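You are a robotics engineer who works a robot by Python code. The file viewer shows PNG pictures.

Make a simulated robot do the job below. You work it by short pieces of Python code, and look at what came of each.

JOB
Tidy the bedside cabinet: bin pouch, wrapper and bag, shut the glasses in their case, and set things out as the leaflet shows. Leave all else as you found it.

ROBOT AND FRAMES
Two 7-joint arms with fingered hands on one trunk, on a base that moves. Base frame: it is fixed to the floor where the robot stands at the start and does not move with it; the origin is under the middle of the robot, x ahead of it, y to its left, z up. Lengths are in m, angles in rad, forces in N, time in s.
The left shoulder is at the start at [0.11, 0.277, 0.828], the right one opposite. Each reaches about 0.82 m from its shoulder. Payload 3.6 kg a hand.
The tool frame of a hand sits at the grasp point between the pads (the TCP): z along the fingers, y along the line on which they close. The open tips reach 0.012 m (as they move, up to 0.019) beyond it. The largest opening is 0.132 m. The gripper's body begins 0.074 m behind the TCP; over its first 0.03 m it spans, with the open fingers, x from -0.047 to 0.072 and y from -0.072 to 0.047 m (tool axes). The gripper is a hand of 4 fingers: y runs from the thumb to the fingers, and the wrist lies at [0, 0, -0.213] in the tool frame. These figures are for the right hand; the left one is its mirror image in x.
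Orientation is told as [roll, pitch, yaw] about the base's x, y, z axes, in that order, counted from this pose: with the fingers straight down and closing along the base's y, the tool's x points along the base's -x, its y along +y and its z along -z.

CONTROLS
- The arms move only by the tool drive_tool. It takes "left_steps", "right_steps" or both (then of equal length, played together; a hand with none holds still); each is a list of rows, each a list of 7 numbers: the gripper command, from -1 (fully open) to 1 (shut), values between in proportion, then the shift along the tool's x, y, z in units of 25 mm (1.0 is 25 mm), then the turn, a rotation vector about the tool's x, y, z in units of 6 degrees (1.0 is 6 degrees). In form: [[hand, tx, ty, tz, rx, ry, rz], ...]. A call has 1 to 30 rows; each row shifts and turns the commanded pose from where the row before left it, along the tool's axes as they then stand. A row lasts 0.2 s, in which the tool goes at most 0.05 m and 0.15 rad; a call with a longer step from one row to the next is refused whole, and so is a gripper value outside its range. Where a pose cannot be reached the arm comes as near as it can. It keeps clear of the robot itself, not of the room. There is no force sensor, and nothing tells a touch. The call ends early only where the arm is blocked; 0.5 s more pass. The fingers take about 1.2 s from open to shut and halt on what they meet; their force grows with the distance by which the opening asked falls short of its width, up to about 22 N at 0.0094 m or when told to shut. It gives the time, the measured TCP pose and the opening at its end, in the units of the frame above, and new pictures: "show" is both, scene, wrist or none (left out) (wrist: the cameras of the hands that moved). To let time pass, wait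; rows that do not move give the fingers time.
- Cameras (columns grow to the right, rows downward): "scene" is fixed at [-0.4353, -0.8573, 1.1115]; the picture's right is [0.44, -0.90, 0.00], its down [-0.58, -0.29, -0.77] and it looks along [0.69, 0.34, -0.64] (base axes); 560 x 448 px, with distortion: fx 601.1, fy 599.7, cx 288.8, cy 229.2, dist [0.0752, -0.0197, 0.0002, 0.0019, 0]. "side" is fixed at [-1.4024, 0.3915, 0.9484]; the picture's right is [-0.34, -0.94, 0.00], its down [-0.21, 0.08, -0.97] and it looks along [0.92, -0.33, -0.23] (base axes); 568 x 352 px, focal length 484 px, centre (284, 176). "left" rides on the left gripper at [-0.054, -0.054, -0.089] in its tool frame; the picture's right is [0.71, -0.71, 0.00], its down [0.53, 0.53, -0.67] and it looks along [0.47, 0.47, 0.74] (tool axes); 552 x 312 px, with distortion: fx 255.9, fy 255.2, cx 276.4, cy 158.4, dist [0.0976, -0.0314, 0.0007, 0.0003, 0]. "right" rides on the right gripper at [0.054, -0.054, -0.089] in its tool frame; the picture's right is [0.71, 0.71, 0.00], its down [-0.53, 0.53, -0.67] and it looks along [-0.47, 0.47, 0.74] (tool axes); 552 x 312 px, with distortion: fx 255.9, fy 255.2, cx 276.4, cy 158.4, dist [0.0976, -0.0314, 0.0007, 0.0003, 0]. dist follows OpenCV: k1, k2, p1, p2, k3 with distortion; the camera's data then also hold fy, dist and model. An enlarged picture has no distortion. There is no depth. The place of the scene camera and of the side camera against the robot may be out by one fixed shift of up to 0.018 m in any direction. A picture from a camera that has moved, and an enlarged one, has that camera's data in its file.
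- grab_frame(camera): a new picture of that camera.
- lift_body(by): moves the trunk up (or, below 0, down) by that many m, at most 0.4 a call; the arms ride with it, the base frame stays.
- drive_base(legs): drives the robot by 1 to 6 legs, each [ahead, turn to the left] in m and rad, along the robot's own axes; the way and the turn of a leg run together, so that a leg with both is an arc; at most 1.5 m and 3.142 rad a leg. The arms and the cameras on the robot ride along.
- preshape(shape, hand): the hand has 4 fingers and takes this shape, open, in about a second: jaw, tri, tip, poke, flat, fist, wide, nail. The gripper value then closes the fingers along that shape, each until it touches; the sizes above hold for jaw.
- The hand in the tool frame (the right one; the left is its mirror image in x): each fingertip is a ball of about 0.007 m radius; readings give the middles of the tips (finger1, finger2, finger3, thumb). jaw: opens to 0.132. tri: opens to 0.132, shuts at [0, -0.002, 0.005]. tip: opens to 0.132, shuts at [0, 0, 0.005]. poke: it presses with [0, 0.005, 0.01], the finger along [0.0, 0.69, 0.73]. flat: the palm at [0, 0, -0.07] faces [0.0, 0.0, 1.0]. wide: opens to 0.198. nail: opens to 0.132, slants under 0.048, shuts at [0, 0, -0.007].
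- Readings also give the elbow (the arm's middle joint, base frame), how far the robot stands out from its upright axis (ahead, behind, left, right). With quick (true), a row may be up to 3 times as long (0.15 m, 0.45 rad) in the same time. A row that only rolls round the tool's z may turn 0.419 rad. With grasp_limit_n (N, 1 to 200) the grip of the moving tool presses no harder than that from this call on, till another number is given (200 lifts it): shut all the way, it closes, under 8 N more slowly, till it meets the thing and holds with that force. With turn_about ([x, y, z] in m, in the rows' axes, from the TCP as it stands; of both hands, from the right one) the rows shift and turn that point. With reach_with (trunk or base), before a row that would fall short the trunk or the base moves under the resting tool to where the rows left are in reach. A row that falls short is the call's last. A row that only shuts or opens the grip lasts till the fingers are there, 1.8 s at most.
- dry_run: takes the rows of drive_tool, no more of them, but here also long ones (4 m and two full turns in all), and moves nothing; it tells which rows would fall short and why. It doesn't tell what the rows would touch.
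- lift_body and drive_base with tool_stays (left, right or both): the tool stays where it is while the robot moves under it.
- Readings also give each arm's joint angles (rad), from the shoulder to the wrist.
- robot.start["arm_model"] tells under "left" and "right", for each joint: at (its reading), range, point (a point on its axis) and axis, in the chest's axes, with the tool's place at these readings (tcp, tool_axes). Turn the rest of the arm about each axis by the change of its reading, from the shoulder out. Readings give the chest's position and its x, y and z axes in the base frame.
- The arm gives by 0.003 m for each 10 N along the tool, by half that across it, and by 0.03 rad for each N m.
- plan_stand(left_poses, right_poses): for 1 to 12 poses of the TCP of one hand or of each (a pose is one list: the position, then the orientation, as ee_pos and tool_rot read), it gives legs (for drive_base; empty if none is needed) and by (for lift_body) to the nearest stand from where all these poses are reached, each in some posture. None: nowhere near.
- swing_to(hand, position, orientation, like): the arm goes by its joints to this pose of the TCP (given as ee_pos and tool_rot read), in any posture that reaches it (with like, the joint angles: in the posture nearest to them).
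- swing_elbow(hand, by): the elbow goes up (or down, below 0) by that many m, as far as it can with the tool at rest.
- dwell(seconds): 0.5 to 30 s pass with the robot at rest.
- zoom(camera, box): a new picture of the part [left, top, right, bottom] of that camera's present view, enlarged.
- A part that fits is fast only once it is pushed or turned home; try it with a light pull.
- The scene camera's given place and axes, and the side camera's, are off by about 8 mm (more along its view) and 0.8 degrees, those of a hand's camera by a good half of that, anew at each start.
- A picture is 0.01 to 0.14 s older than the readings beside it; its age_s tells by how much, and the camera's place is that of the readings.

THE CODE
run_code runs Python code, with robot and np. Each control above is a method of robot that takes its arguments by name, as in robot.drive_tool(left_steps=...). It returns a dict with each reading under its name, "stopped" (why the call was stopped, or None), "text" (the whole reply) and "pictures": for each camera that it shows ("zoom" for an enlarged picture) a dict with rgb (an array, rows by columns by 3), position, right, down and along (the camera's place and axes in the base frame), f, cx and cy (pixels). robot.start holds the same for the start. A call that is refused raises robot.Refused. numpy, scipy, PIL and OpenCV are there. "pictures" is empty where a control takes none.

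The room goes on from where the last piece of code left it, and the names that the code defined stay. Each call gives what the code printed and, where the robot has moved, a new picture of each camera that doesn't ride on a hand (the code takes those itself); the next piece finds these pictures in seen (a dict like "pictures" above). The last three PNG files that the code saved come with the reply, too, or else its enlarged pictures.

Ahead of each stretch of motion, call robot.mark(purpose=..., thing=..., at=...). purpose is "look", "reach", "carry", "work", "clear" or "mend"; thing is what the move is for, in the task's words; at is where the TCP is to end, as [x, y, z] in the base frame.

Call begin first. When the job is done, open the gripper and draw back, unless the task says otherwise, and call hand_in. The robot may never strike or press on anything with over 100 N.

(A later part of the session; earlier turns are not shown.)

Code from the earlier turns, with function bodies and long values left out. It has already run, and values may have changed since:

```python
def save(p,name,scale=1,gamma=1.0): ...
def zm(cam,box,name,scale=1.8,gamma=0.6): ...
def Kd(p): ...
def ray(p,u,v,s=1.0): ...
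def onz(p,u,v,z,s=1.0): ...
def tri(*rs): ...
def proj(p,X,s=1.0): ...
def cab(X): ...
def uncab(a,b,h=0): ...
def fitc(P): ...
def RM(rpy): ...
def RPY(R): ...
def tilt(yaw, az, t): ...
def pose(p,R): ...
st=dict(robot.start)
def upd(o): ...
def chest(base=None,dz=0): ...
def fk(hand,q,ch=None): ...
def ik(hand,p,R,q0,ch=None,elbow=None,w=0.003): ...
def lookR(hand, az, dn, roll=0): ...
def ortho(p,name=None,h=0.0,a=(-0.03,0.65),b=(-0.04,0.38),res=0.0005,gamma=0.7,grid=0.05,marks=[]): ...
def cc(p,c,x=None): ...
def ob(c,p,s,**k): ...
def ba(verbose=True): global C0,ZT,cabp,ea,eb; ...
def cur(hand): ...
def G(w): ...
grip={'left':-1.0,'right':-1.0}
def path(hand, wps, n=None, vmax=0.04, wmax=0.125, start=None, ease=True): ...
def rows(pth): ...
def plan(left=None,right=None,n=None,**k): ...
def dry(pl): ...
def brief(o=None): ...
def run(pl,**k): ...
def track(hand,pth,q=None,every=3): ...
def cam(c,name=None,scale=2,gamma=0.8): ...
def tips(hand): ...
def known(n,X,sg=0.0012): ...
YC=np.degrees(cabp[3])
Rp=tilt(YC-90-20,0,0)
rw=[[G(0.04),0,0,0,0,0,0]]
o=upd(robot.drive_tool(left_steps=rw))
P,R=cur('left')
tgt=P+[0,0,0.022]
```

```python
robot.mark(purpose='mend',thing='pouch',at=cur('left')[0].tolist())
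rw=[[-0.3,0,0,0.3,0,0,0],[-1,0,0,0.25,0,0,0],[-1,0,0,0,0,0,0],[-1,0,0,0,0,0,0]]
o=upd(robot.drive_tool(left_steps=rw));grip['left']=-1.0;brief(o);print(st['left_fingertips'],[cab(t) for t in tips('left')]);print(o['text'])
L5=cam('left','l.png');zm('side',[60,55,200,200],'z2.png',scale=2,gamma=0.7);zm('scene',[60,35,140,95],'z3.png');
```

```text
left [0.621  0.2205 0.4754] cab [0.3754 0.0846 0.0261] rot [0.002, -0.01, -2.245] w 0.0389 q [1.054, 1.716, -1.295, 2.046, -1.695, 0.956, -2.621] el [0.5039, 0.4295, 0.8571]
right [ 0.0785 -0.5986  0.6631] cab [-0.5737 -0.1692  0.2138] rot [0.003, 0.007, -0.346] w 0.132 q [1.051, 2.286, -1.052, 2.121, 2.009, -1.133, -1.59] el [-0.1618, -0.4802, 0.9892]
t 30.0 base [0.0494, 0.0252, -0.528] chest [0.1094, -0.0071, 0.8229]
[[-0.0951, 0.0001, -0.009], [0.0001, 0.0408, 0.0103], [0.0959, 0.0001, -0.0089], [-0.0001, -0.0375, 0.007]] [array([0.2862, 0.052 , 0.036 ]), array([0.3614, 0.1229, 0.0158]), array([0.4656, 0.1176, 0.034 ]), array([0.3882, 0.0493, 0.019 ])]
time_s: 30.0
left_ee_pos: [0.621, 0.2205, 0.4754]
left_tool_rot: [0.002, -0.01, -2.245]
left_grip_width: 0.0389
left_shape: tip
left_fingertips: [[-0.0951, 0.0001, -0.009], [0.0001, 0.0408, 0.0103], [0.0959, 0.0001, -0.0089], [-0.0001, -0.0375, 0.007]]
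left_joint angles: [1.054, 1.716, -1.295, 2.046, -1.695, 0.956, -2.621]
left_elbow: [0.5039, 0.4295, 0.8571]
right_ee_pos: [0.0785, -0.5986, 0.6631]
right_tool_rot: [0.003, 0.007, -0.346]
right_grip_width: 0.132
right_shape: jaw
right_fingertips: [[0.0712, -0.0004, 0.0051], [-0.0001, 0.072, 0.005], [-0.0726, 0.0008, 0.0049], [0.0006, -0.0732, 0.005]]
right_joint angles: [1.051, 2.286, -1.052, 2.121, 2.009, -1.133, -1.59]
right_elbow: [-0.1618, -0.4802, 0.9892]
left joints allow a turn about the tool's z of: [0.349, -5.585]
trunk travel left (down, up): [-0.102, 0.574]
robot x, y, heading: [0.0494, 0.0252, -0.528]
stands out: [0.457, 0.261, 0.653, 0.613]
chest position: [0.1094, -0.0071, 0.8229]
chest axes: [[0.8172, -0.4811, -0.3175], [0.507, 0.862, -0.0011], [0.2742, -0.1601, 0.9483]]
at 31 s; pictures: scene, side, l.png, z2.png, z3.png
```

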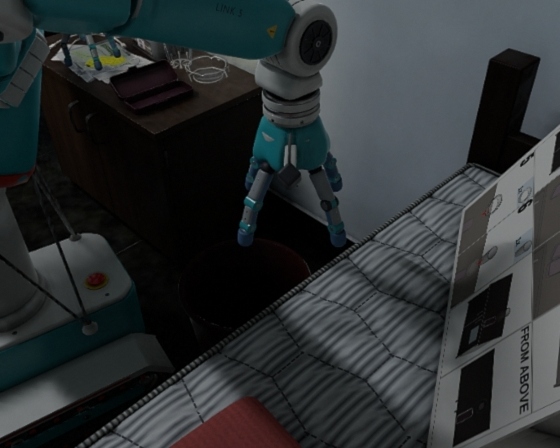

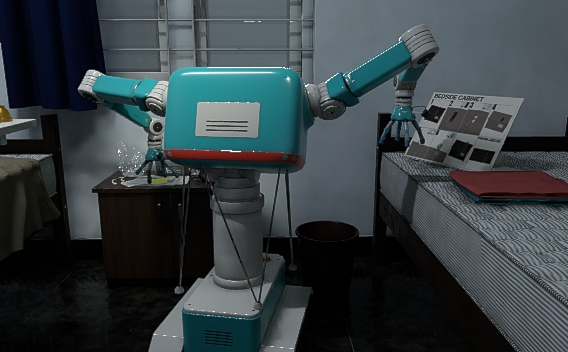

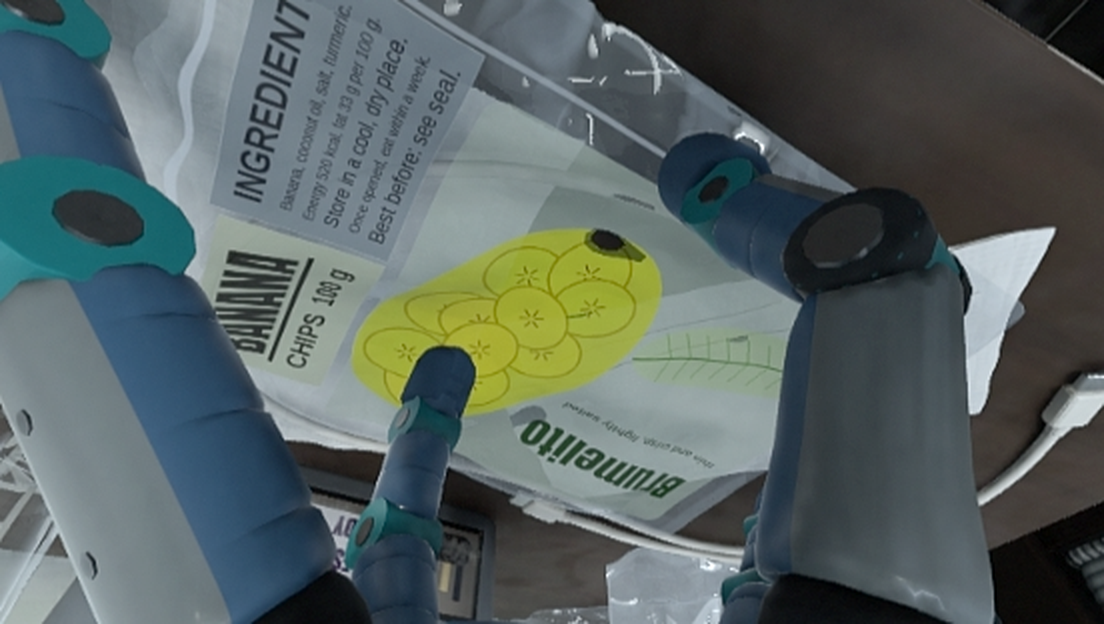

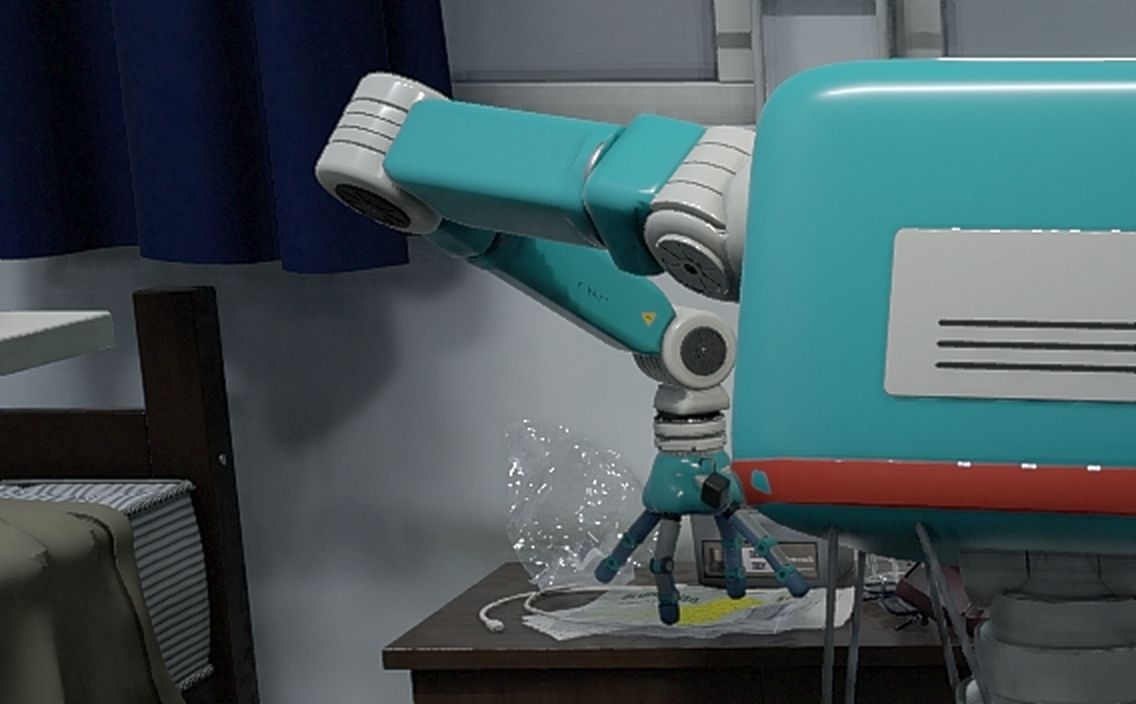

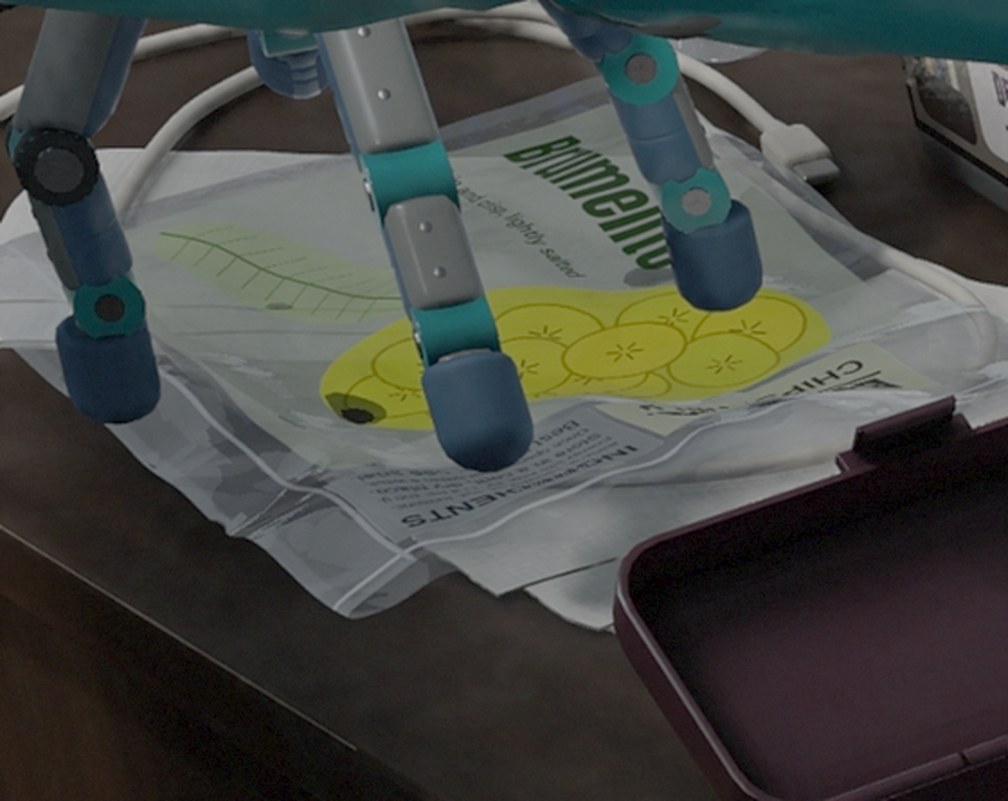

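```python
o=upd(robot.dwell(seconds=2));brief(o);print(st['left_fingertips'],[cab(t) for t in tips('left')])
L5=cam('left','l.png');zm('side',[130,150,180,195],'z2.png',scale=2,gamma=0.7);
```

```text
left [0.6242 0.2245 0.4699] cab [0.3803 0.0863 0.0206] rot [0.004, 0.008, -2.241] w 0.1315 q [1.042, 1.7, -1.302, 2.025, -1.719, 0.953, -2.616] el [0.5071, 0.432, 0.8566]
right [ 0.0766 -0.6009  0.6573] cab [-0.5764 -0.1703  0.208 ] rot [-0.005, 0.01, -0.351] w 0.132 q [1.035, 2.267, -1.058, 2.117, 1.986, -1.121, -1.576] el [-0.1591, -0.4826, 0.9862]
t 35.5 base [0.0496, 0.0251, -0.528] chest [0.1078, -0.0073, 0.826]
[[-0.0958, -0.0006, -0.0099], [-0.0005, 0.0694, 0.0067], [0.0959, 0.0001, -0.0089], [0.0008, -0.0716, 0.0062]] [array([0.2903, 0.0532, 0.0297]), array([0.3563, 0.1515, 0.0141]), array([0.4704, 0.119 , 0.0302]), array([0.4054, 0.0193, 0.0141])]
at 35 s; pictures: scene, side, l.png, z2.png
```

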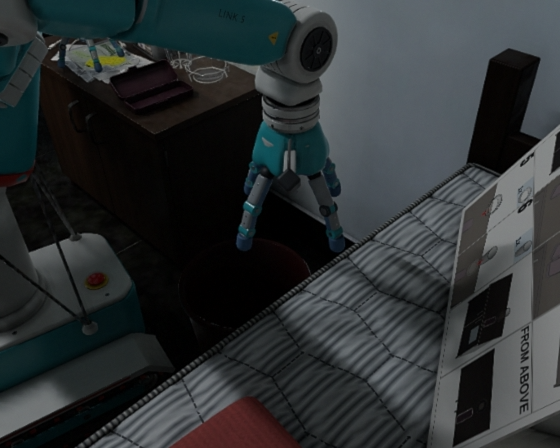

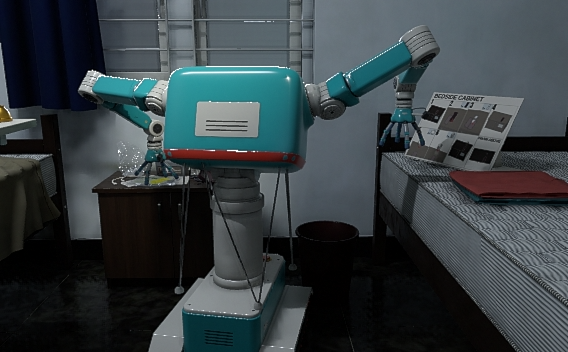

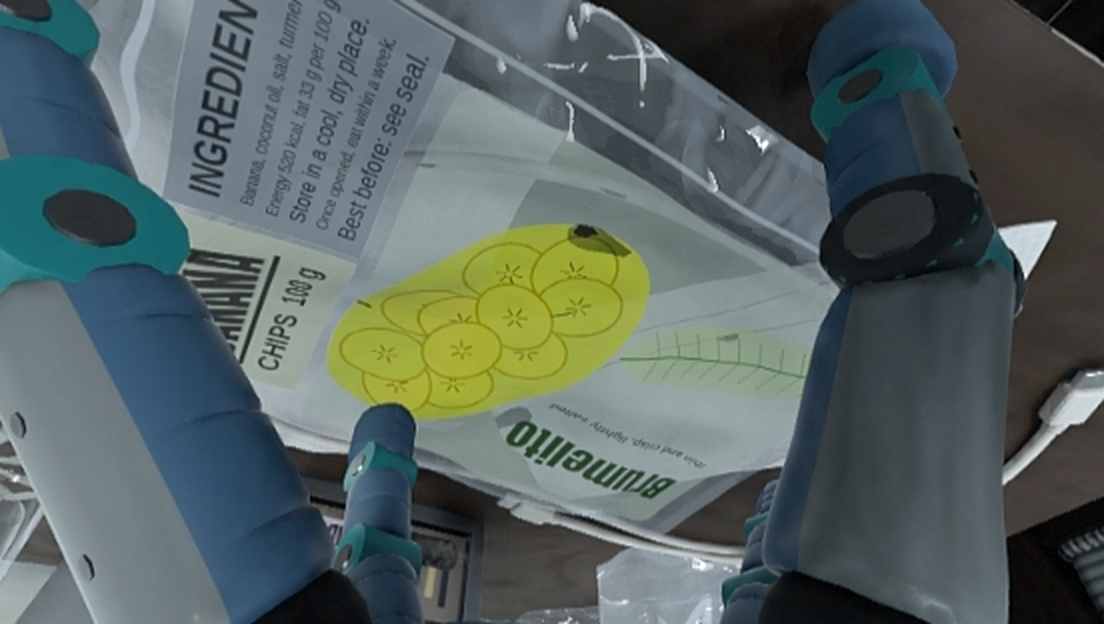

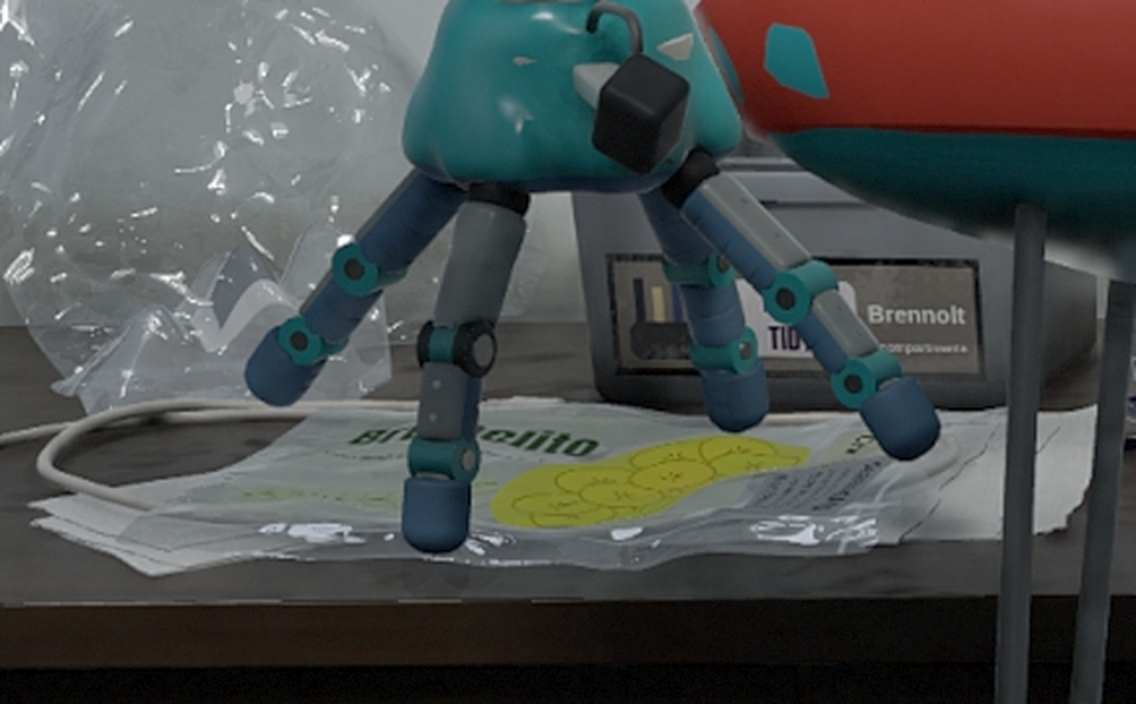

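```python
P,R=cur('left');tgt=P+[0,0,0.02]
robot.mark(purpose='mend',thing='pouch',at=tgt.tolist())
import time
t0=time.time();run(plan(left=[(tgt,Rp)],n=4));print(st['left_fingertips'],time.time()-t0)
L5=cam('left','l.png');zm('scene',[60,35,140,95],'z3.png');
```

```text
left err mm [ -5.3   0.3 -15.6] deg 0.91
left [0.6189 0.2248 0.4743] cab [0.3789 0.0812 0.025 ] rot [-0.014, -0.006, -2.248] w 0.1318 q [1.049, 1.712, -1.295, 2.039, -1.689, 0.969, -2.634] el [0.5067, 0.4283, 0.856]
right [ 0.0784 -0.5999  0.6574] cab [-0.5749 -0.1689  0.2081] rot [0.0, 0.012, -0.347] w 0.132 q [1.04, 2.271, -1.058, 2.119, 1.993, -1.126, -1.58] el [-0.1585, -0.4822, 0.9894]
t 36.7 base [0.0495, 0.0251, -0.528] chest [0.1086, -0.0071, 0.8248]
[[-0.0959, 0.0004, -0.0086], [0.0001, 0.071, 0.0062], [0.0959, 0.0001, -0.0089], [0.0008, -0.0716, 0.0062]] 9.185877799987793
at 37 s; pictures: scene, side, l.png, z3.png
```

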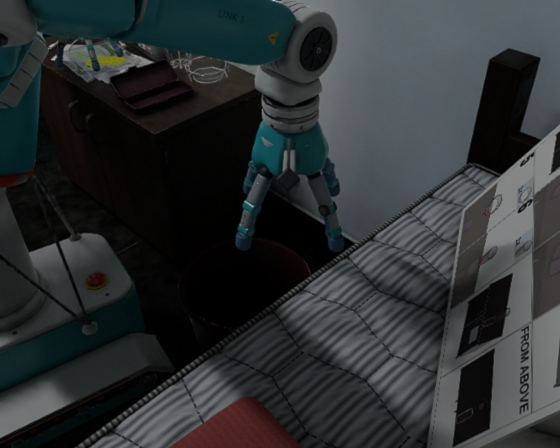

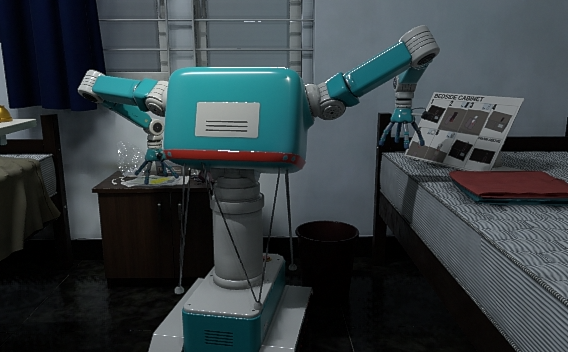

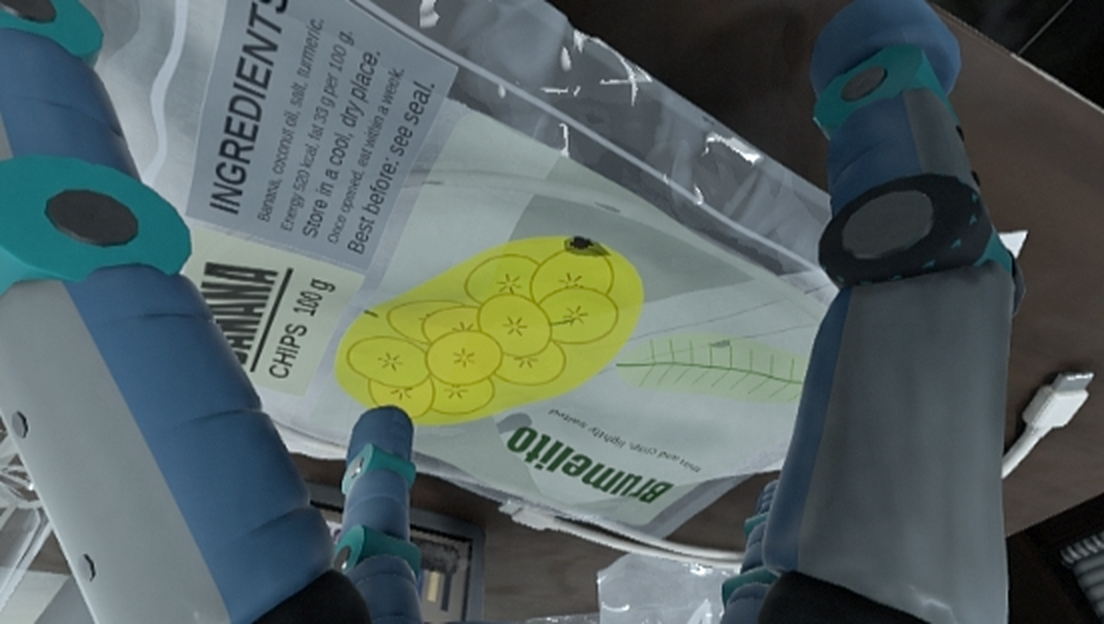

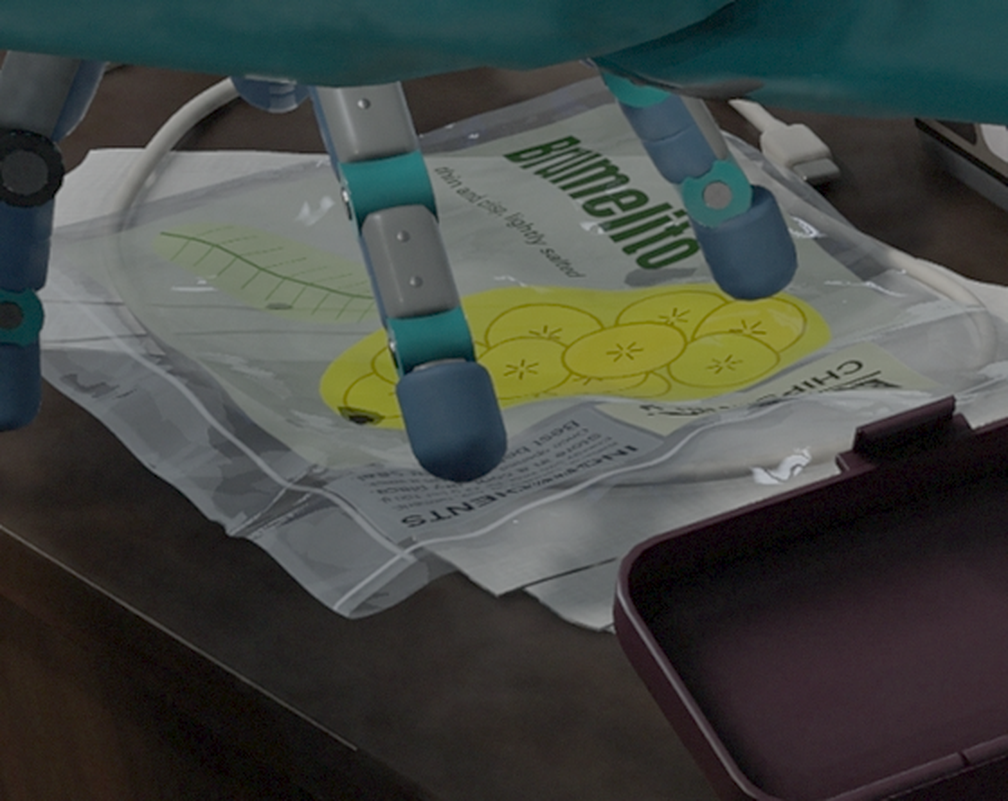

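```python
for i in range(3):
    t0=time.time();o=upd(robot.dwell(seconds=1));print(st['time_s'],st['left_ee_pos'],st['left_tool_rot'],st['right_ee_pos'],st['chest position'],time.time()-t0)
L5=cam('left','l.png');
```

```text
37.6 [0.616, 0.2225, 0.4893] [-0.016, -0.016, -2.259] [0.0755, -0.5963, 0.6647] [0.1054, -0.0073, 0.8239] 7.363007068634033
38.6 [0.615, 0.2217, 0.4821] [-0.021, -0.018, -2.256] [0.077, -0.598, 0.6587] [0.1071, -0.0079, 0.8244] 1.2894301414489746
39.6 [0.6151, 0.2225, 0.482] [-0.023, -0.016, -2.254] [0.075, -0.5978, 0.6589] [0.1071, -0.0079, 0.8244] 2.0386757850646973
at 40 s; pictures: scene, side, l.png
```

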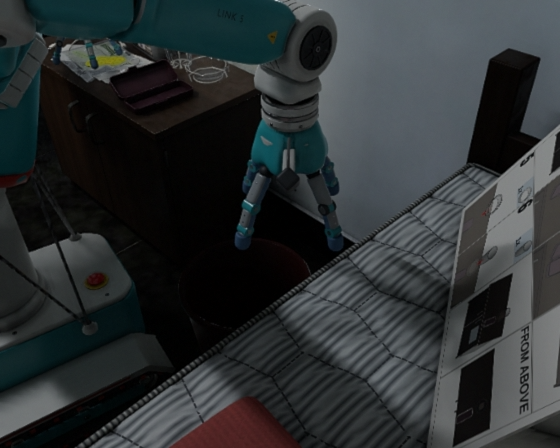

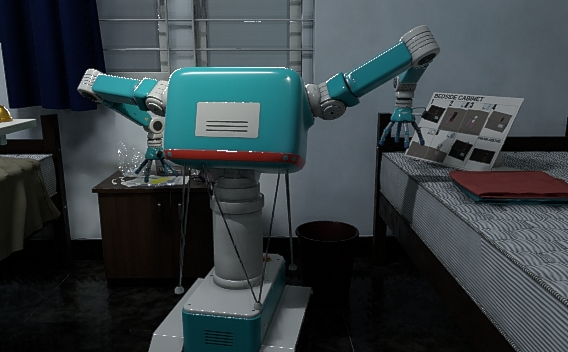

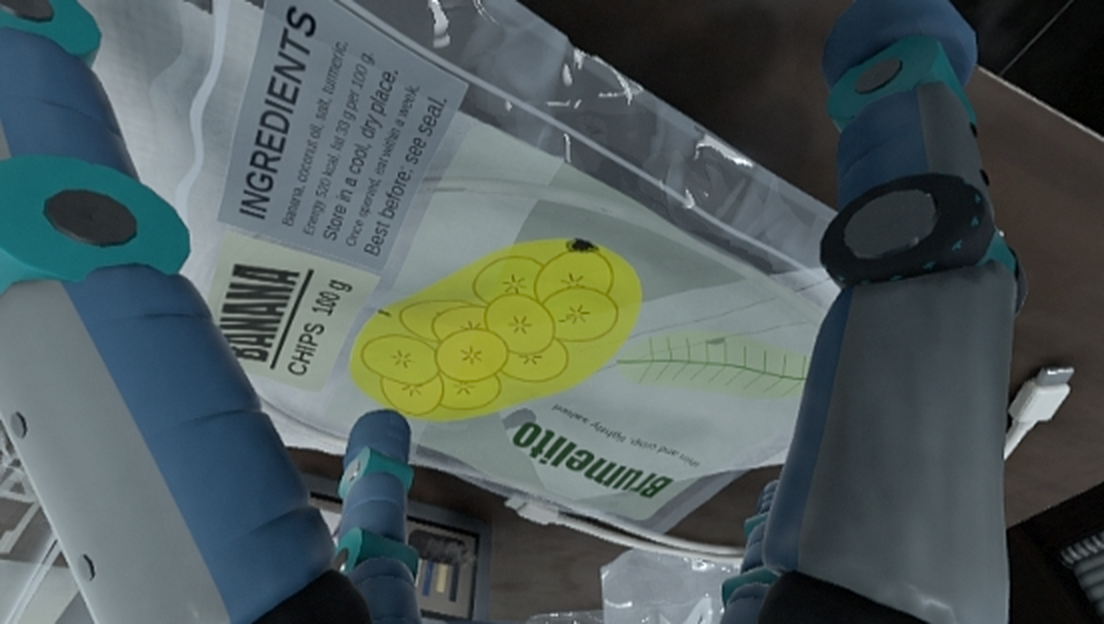

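```python
for i in range(3):
    t0=time.time();o=upd(robot.dwell(seconds=2));print(st['time_s'],st['left_ee_pos'],st['left_tool_rot'],st['right_ee_pos'],st['right_tool_rot'],st['chest position'],time.time()-t0)
print(st['left_fingertips'])
L5=cam('left','l.png');
```

```text
41.6 [0.615, 0.2225, 0.4815] [-0.023, -0.016, -2.254] [0.0759, -0.5984, 0.6592] [0.002, 0.013, -0.346] [0.1071, -0.0079, 0.8244] 1.4859418869018555
43.6 [0.615, 0.2221, 0.4798] [-0.023, -0.016, -2.254] [0.0759, -0.5984, 0.6591] [0.002, 0.014, -0.345] [0.1071, -0.0079, 0.8244] 1.4483139514923096
45.6 [0.615, 0.2221, 0.4798] [-0.023, -0.016, -2.254] [0.0759, -0.5984, 0.659] [0.002, 0.014, -0.345] [0.1071, -0.0079, 0.8244] 1.4007880687713623
[[-0.0959, 0.0004, -0.0086], [-0.0002, 0.0731, 0.0058], [0.0959, 0.0001, -0.0089], [0.0008, -0.0726, 0.0065]]
at 46 s; pictures: scene, side, l.png
```

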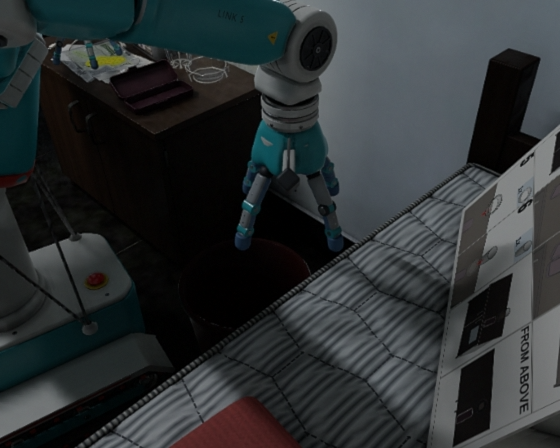

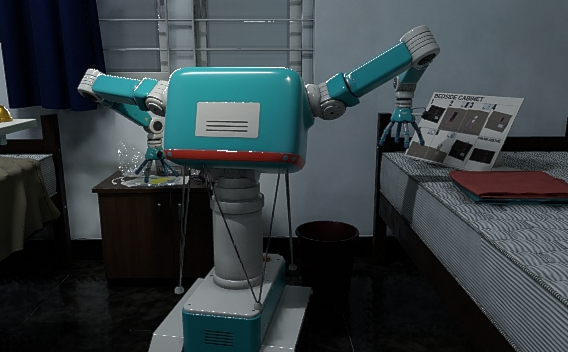

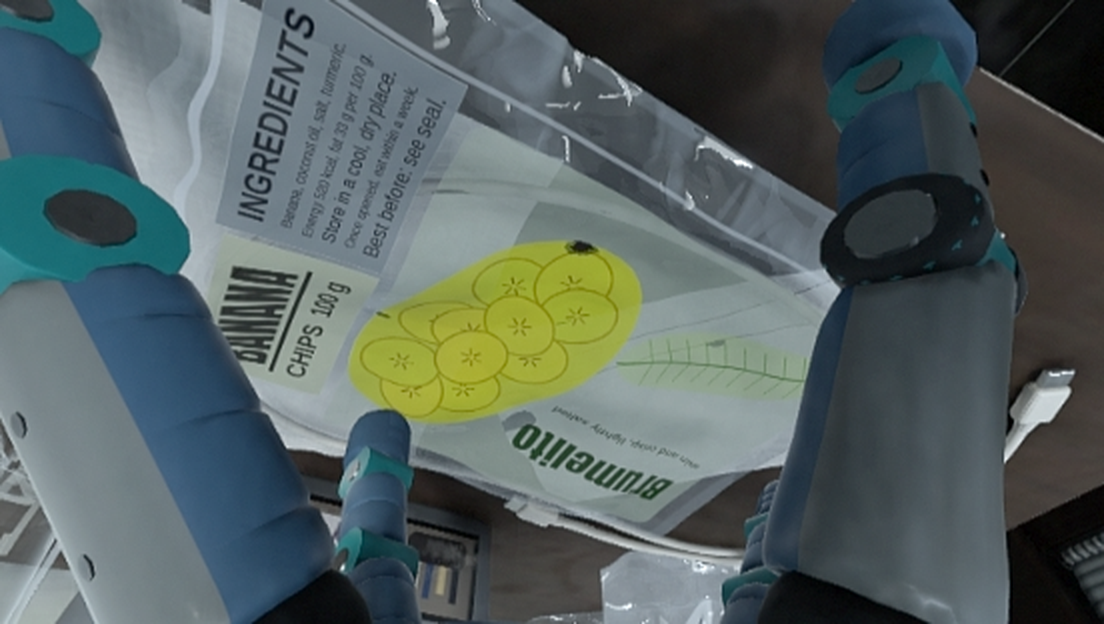

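```python
Rp=tilt(YC-6,0,0);pp_=uncab(0.366,0.040,0.032)
pl=plan(left=[(uncab(0.372,0.06,0.05),tilt(YC-60,0,0),G(0.11)),(pp_,Rp,G(0.078))]);dry(pl)
robot.mark(purpose='mend',thing='pouch',at=pp_.tolist())
t0=time.time();run(pl);print(time.time()-t0,st['left_fingertips'],[cab(t) for t in tips('left')])
L6=cam('left','l.png');ortho(cc(L6,'left'),'o3.png',a=(0.26,0.52),b=(-0.02,0.14),res=0.00025,grid=0.02,h=0.003,marks=[cab(t) for t in tips('left')]);zm('scene',[50,45,130,100],'z3.png');
```

```text
dry 16 every row is in reach
left fingertips at the last pose, as now bent (base frame): [[0.663, 0.186, 0.491], [0.606, 0.293, 0.476], [0.489, 0.266, 0.49], [0.546, 0.16, 0.476]]
left err mm [0.574  0.1788 1.6673] deg 0.09
left [0.5763 0.2259 0.483 ] cab [0.3664 0.0405 0.0337] rot [-0.001, -0.001, -0.429] w 0.0778 q [0.923, 1.785, -1.211, 2.215, -1.794, 0.939, -0.675] el [0.4924, 0.4434, 0.8716]
right [ 0.0759 -0.5984  0.6591] cab [-0.5743 -0.1718  0.2098] rot [0.002, 0.014, -0.345] w 0.132 q [1.04, 2.271, -1.054, 2.119, 1.995, -1.131, -1.581] el [-0.1625, -0.4804, 0.9872]
t 49.3 base [0.0495, 0.0251, -0.528] chest [0.1071, -0.0079, 0.8244]
5.67859673500061 [[-0.0918, 0.0001, -0.0068], [0.0003, 0.0447, 0.0048], [0.0965, -0.0003, -0.0106], [-0.0008, -0.0458, 0.0039]] [array([0.3568, 0.1318, 0.0406]), array([0.4108, 0.0449, 0.0288]), array([ 0.3762, -0.0555,  0.0442]), array([0.3207, 0.0365, 0.0298])]
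at 49 s; pictures: scene, side, l.png, o3.png, z3.png
```

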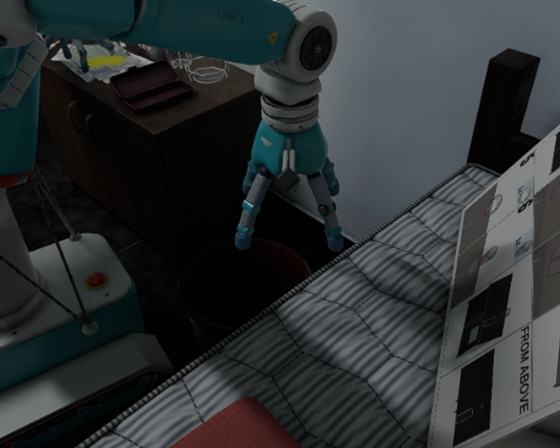

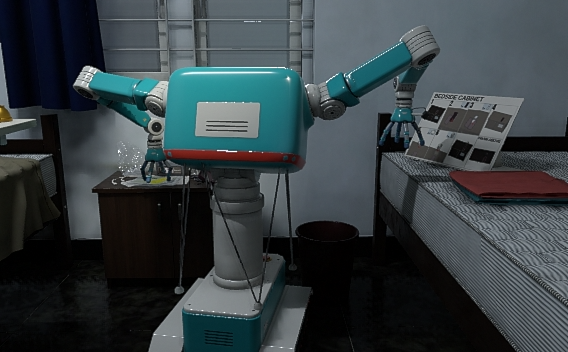

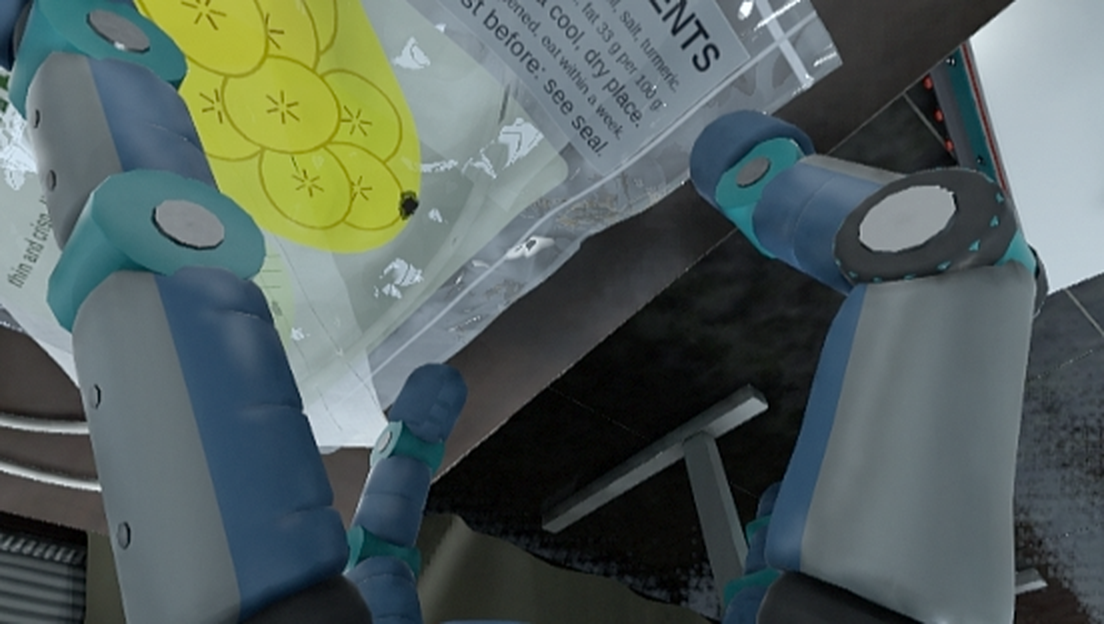

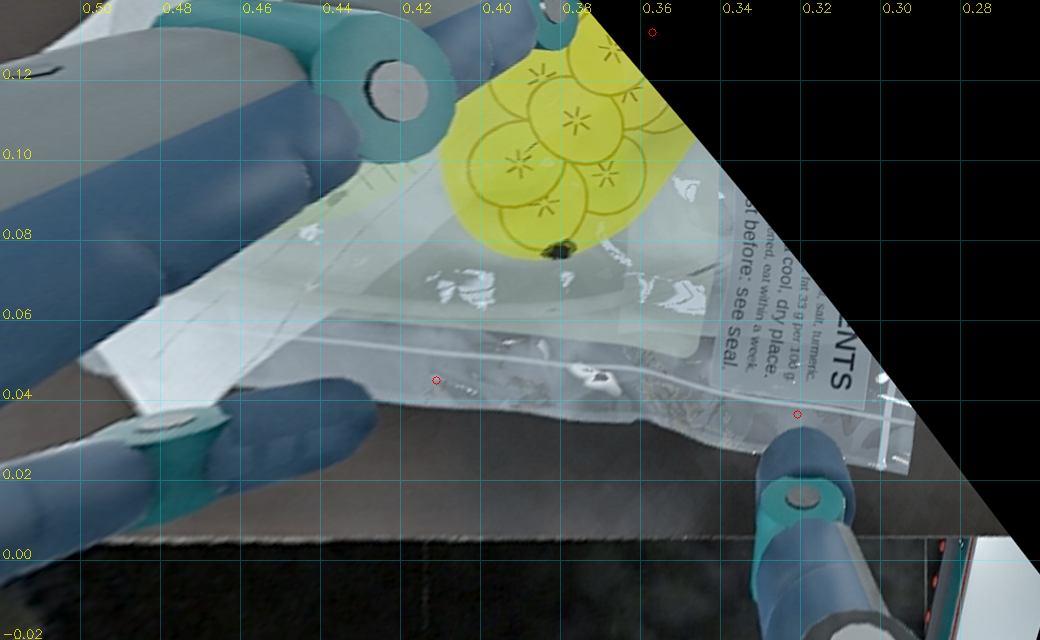

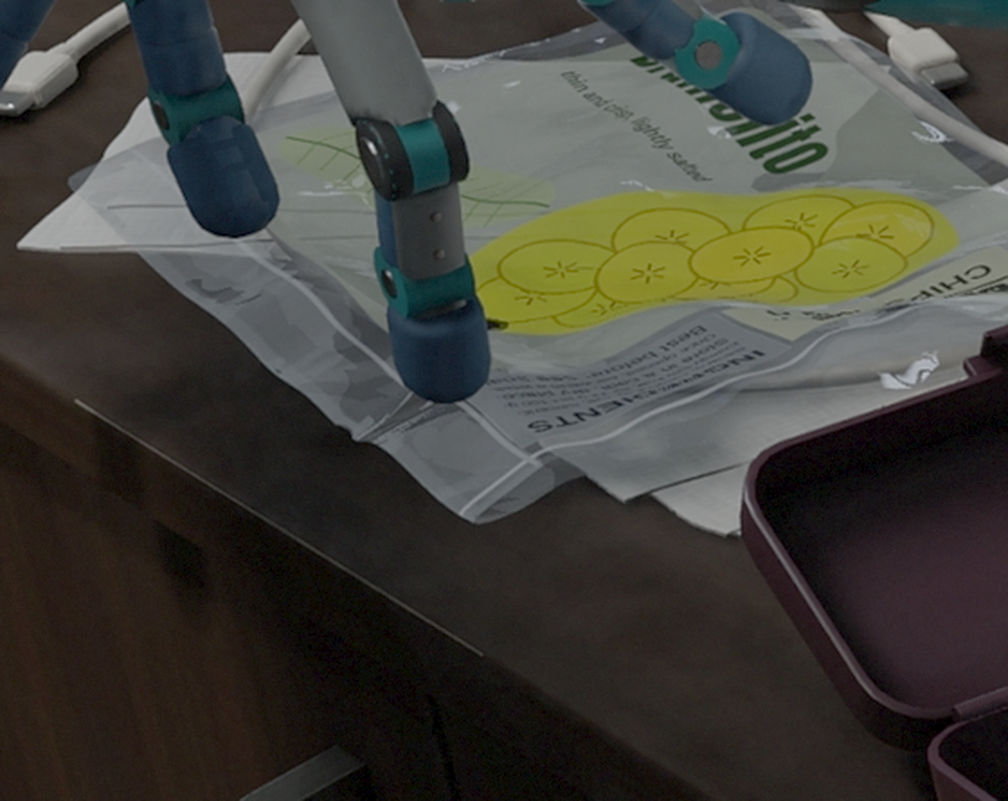

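```python
tgt=uncab(0.365,0.0435,0.0135)
robot.mark(purpose='reach',thing='pouch',at=tgt.tolist())
rw=rows(plan(left=[(tgt,Rp)],n=4)['left'])
rw+=[[G(0.078),0,0,0,0,0,0]]+[[G(w),0,0,0.002,0,0,0] for w in (0.07,0.06,0.05,0.04)]
t0=time.time();o=upd(robot.drive_tool(left_steps=rw));grip['left']=G(0.04);brief(o);print(time.time()-t0,st['left_fingertips'],[cab(t) for t in tips('left')])
L6=cam('left','l.png');zm('scene',[50,45,130,100],'z3.png');zm('side',[130,160,180,195],'z2.png',scale=2,gamma=0.7);
```

```text
left [0.5794 0.2227 0.4648] cab [0.3643 0.0444 0.0155] rot [-0.003, -0.012, -0.428] w 0.0413 q [1.002, 1.761, -1.318, 2.199, -1.838, 0.909, -0.648] el [0.4965, 0.4352, 0.864]
right [ 0.0781 -0.5993  0.6654] cab [-0.5745 -0.1694  0.2161] rot [-0.004, 0.003, -0.347] w 0.132 q [1.059, 2.302, -1.04, 2.121, 2.019, -1.145, -1.597] el [-0.1623, -0.4757, 0.9902]
t 53.1 base [0.0495, 0.0251, -0.528] chest [0.1091, -0.0087, 0.82]
50.321250677108765 [[-0.095, -0.0004, -0.0085], [0.0, 0.0231, 0.0043], [0.0938, -0.0002, -0.0073], [-0.0001, -0.026, 0.0046]] [array([0.3541, 0.1388, 0.0251]), array([0.3873, 0.0469, 0.0111]), array([ 0.3739, -0.0489,  0.0216]), array([0.3384, 0.0419, 0.0109])]
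at 53 s; pictures: scene, side, l.png, z3.png, z2.png
```

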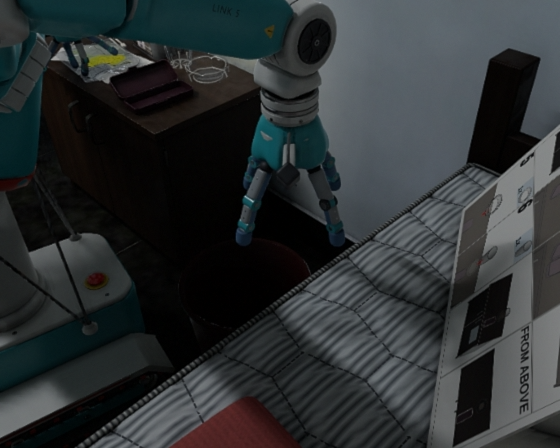

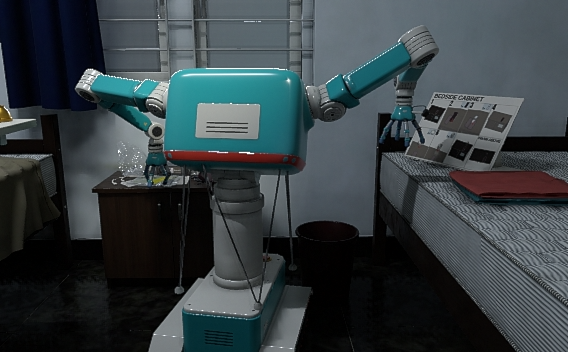

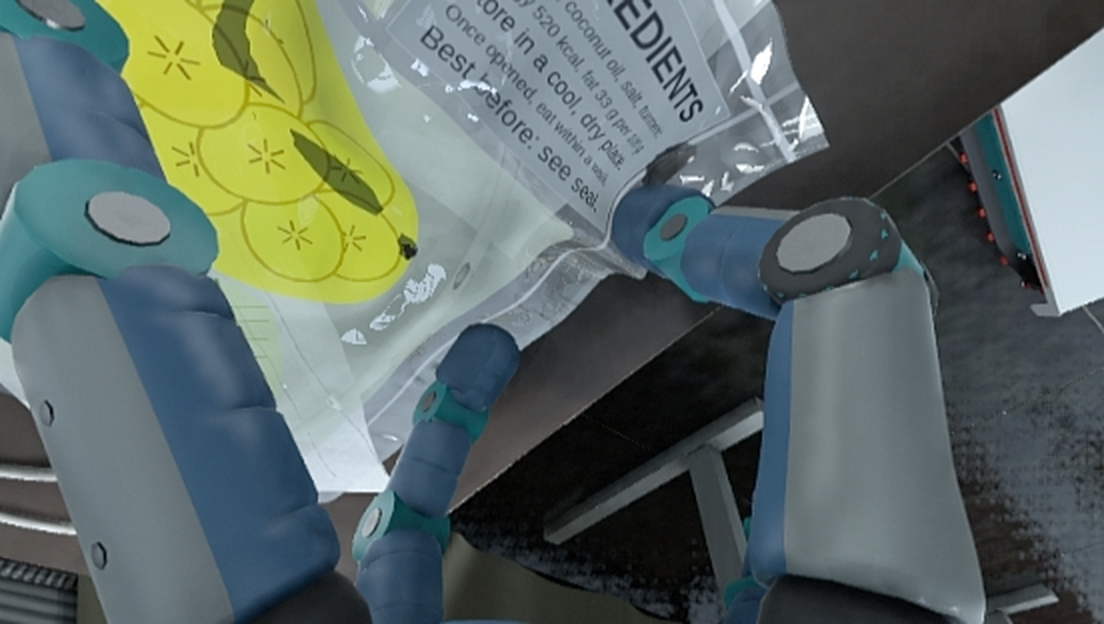

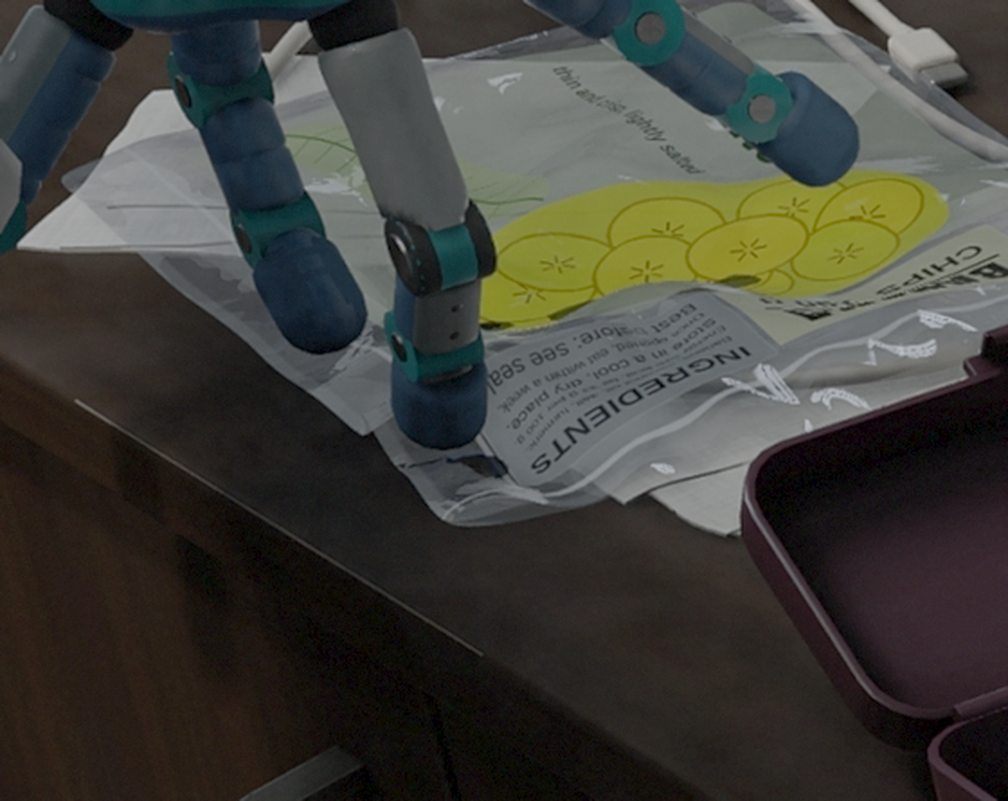

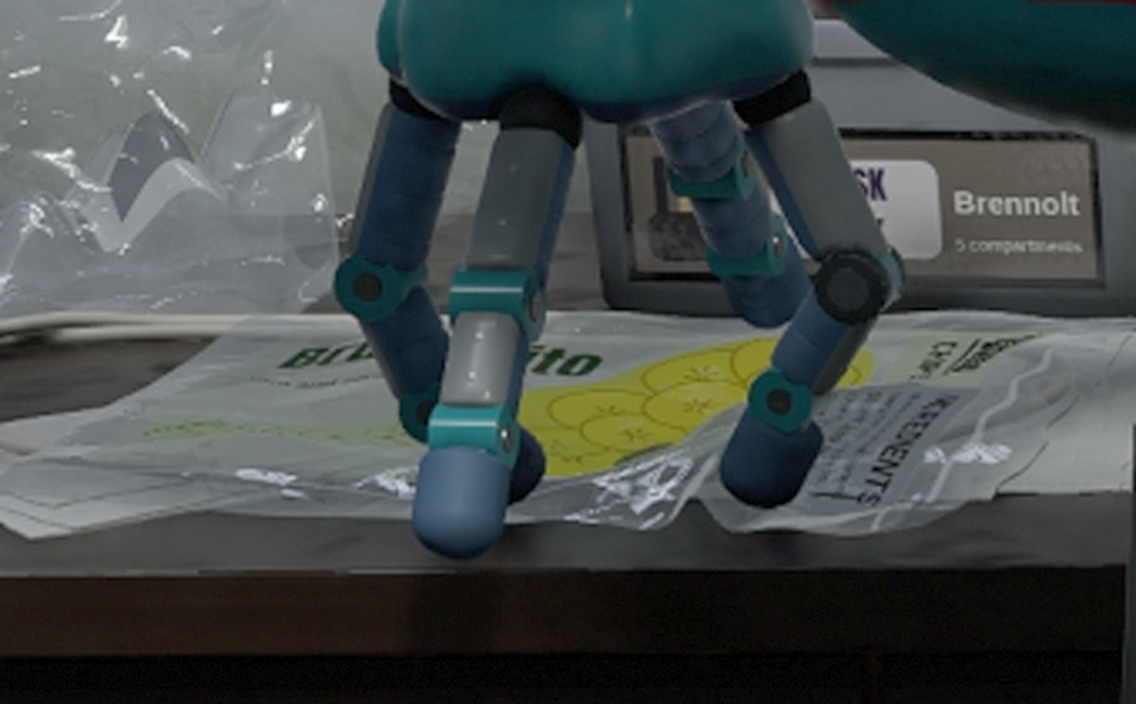

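```python
rw=[[G(0.032),0,0,0.04,0,0,0],[G(0.024),0,0,0.02,0,0,0],[G(0.016),0,0,0,0,0,0],[G(0.008),0,0,0,0,0,0],[1,0,0,0,0,0,0]]
t0=time.time();o=upd(robot.drive_tool(left_steps=rw));grip['left']=1.0;brief(o);print(time.time()-t0,st['left_fingertips'],[cab(t) for t in tips('left')])
L6=cam('left','l.png');zm('scene',[50,45,130,100],'z3.png');zm('side',[130,160,180,195],'z2.png',scale=2,gamma=0.7);
```

```text
left [0.5803 0.2235 0.4622] cab [0.3653 0.045  0.0129] rot [0.002, -0.015, -0.429] w 0.0362 q [0.997, 1.752, -1.319, 2.192, -1.85, 0.906, -0.641] el [0.4995, 0.4343, 0.8576]
right [ 0.0756 -0.5987  0.6624] cab [-0.5747 -0.1719  0.2131] rot [-0.005, 0.004, -0.347] w 0.132 q [1.052, 2.293, -1.044, 2.121, 2.009, -1.138, -1.59] el [-0.1604, -0.4795, 0.9874]
t 55.2 base [0.0495, 0.0251, -0.528] chest [0.1083, -0.0078, 0.8203]
30.623819828033447 [[-0.095, -0.0004, -0.0085], [0.0003, 0.0134, -0.0002], [0.0956, 0.0, -0.0083], [0.0003, -0.0192, 0.0032]] [array([0.355 , 0.1393, 0.0228]), array([0.3787, 0.0461, 0.0131]), array([ 0.3754, -0.0501,  0.0197]), array([0.3463, 0.0428, 0.0096])]
at 55 s; pictures: scene, side, l.png, z3.png, z2.png
```

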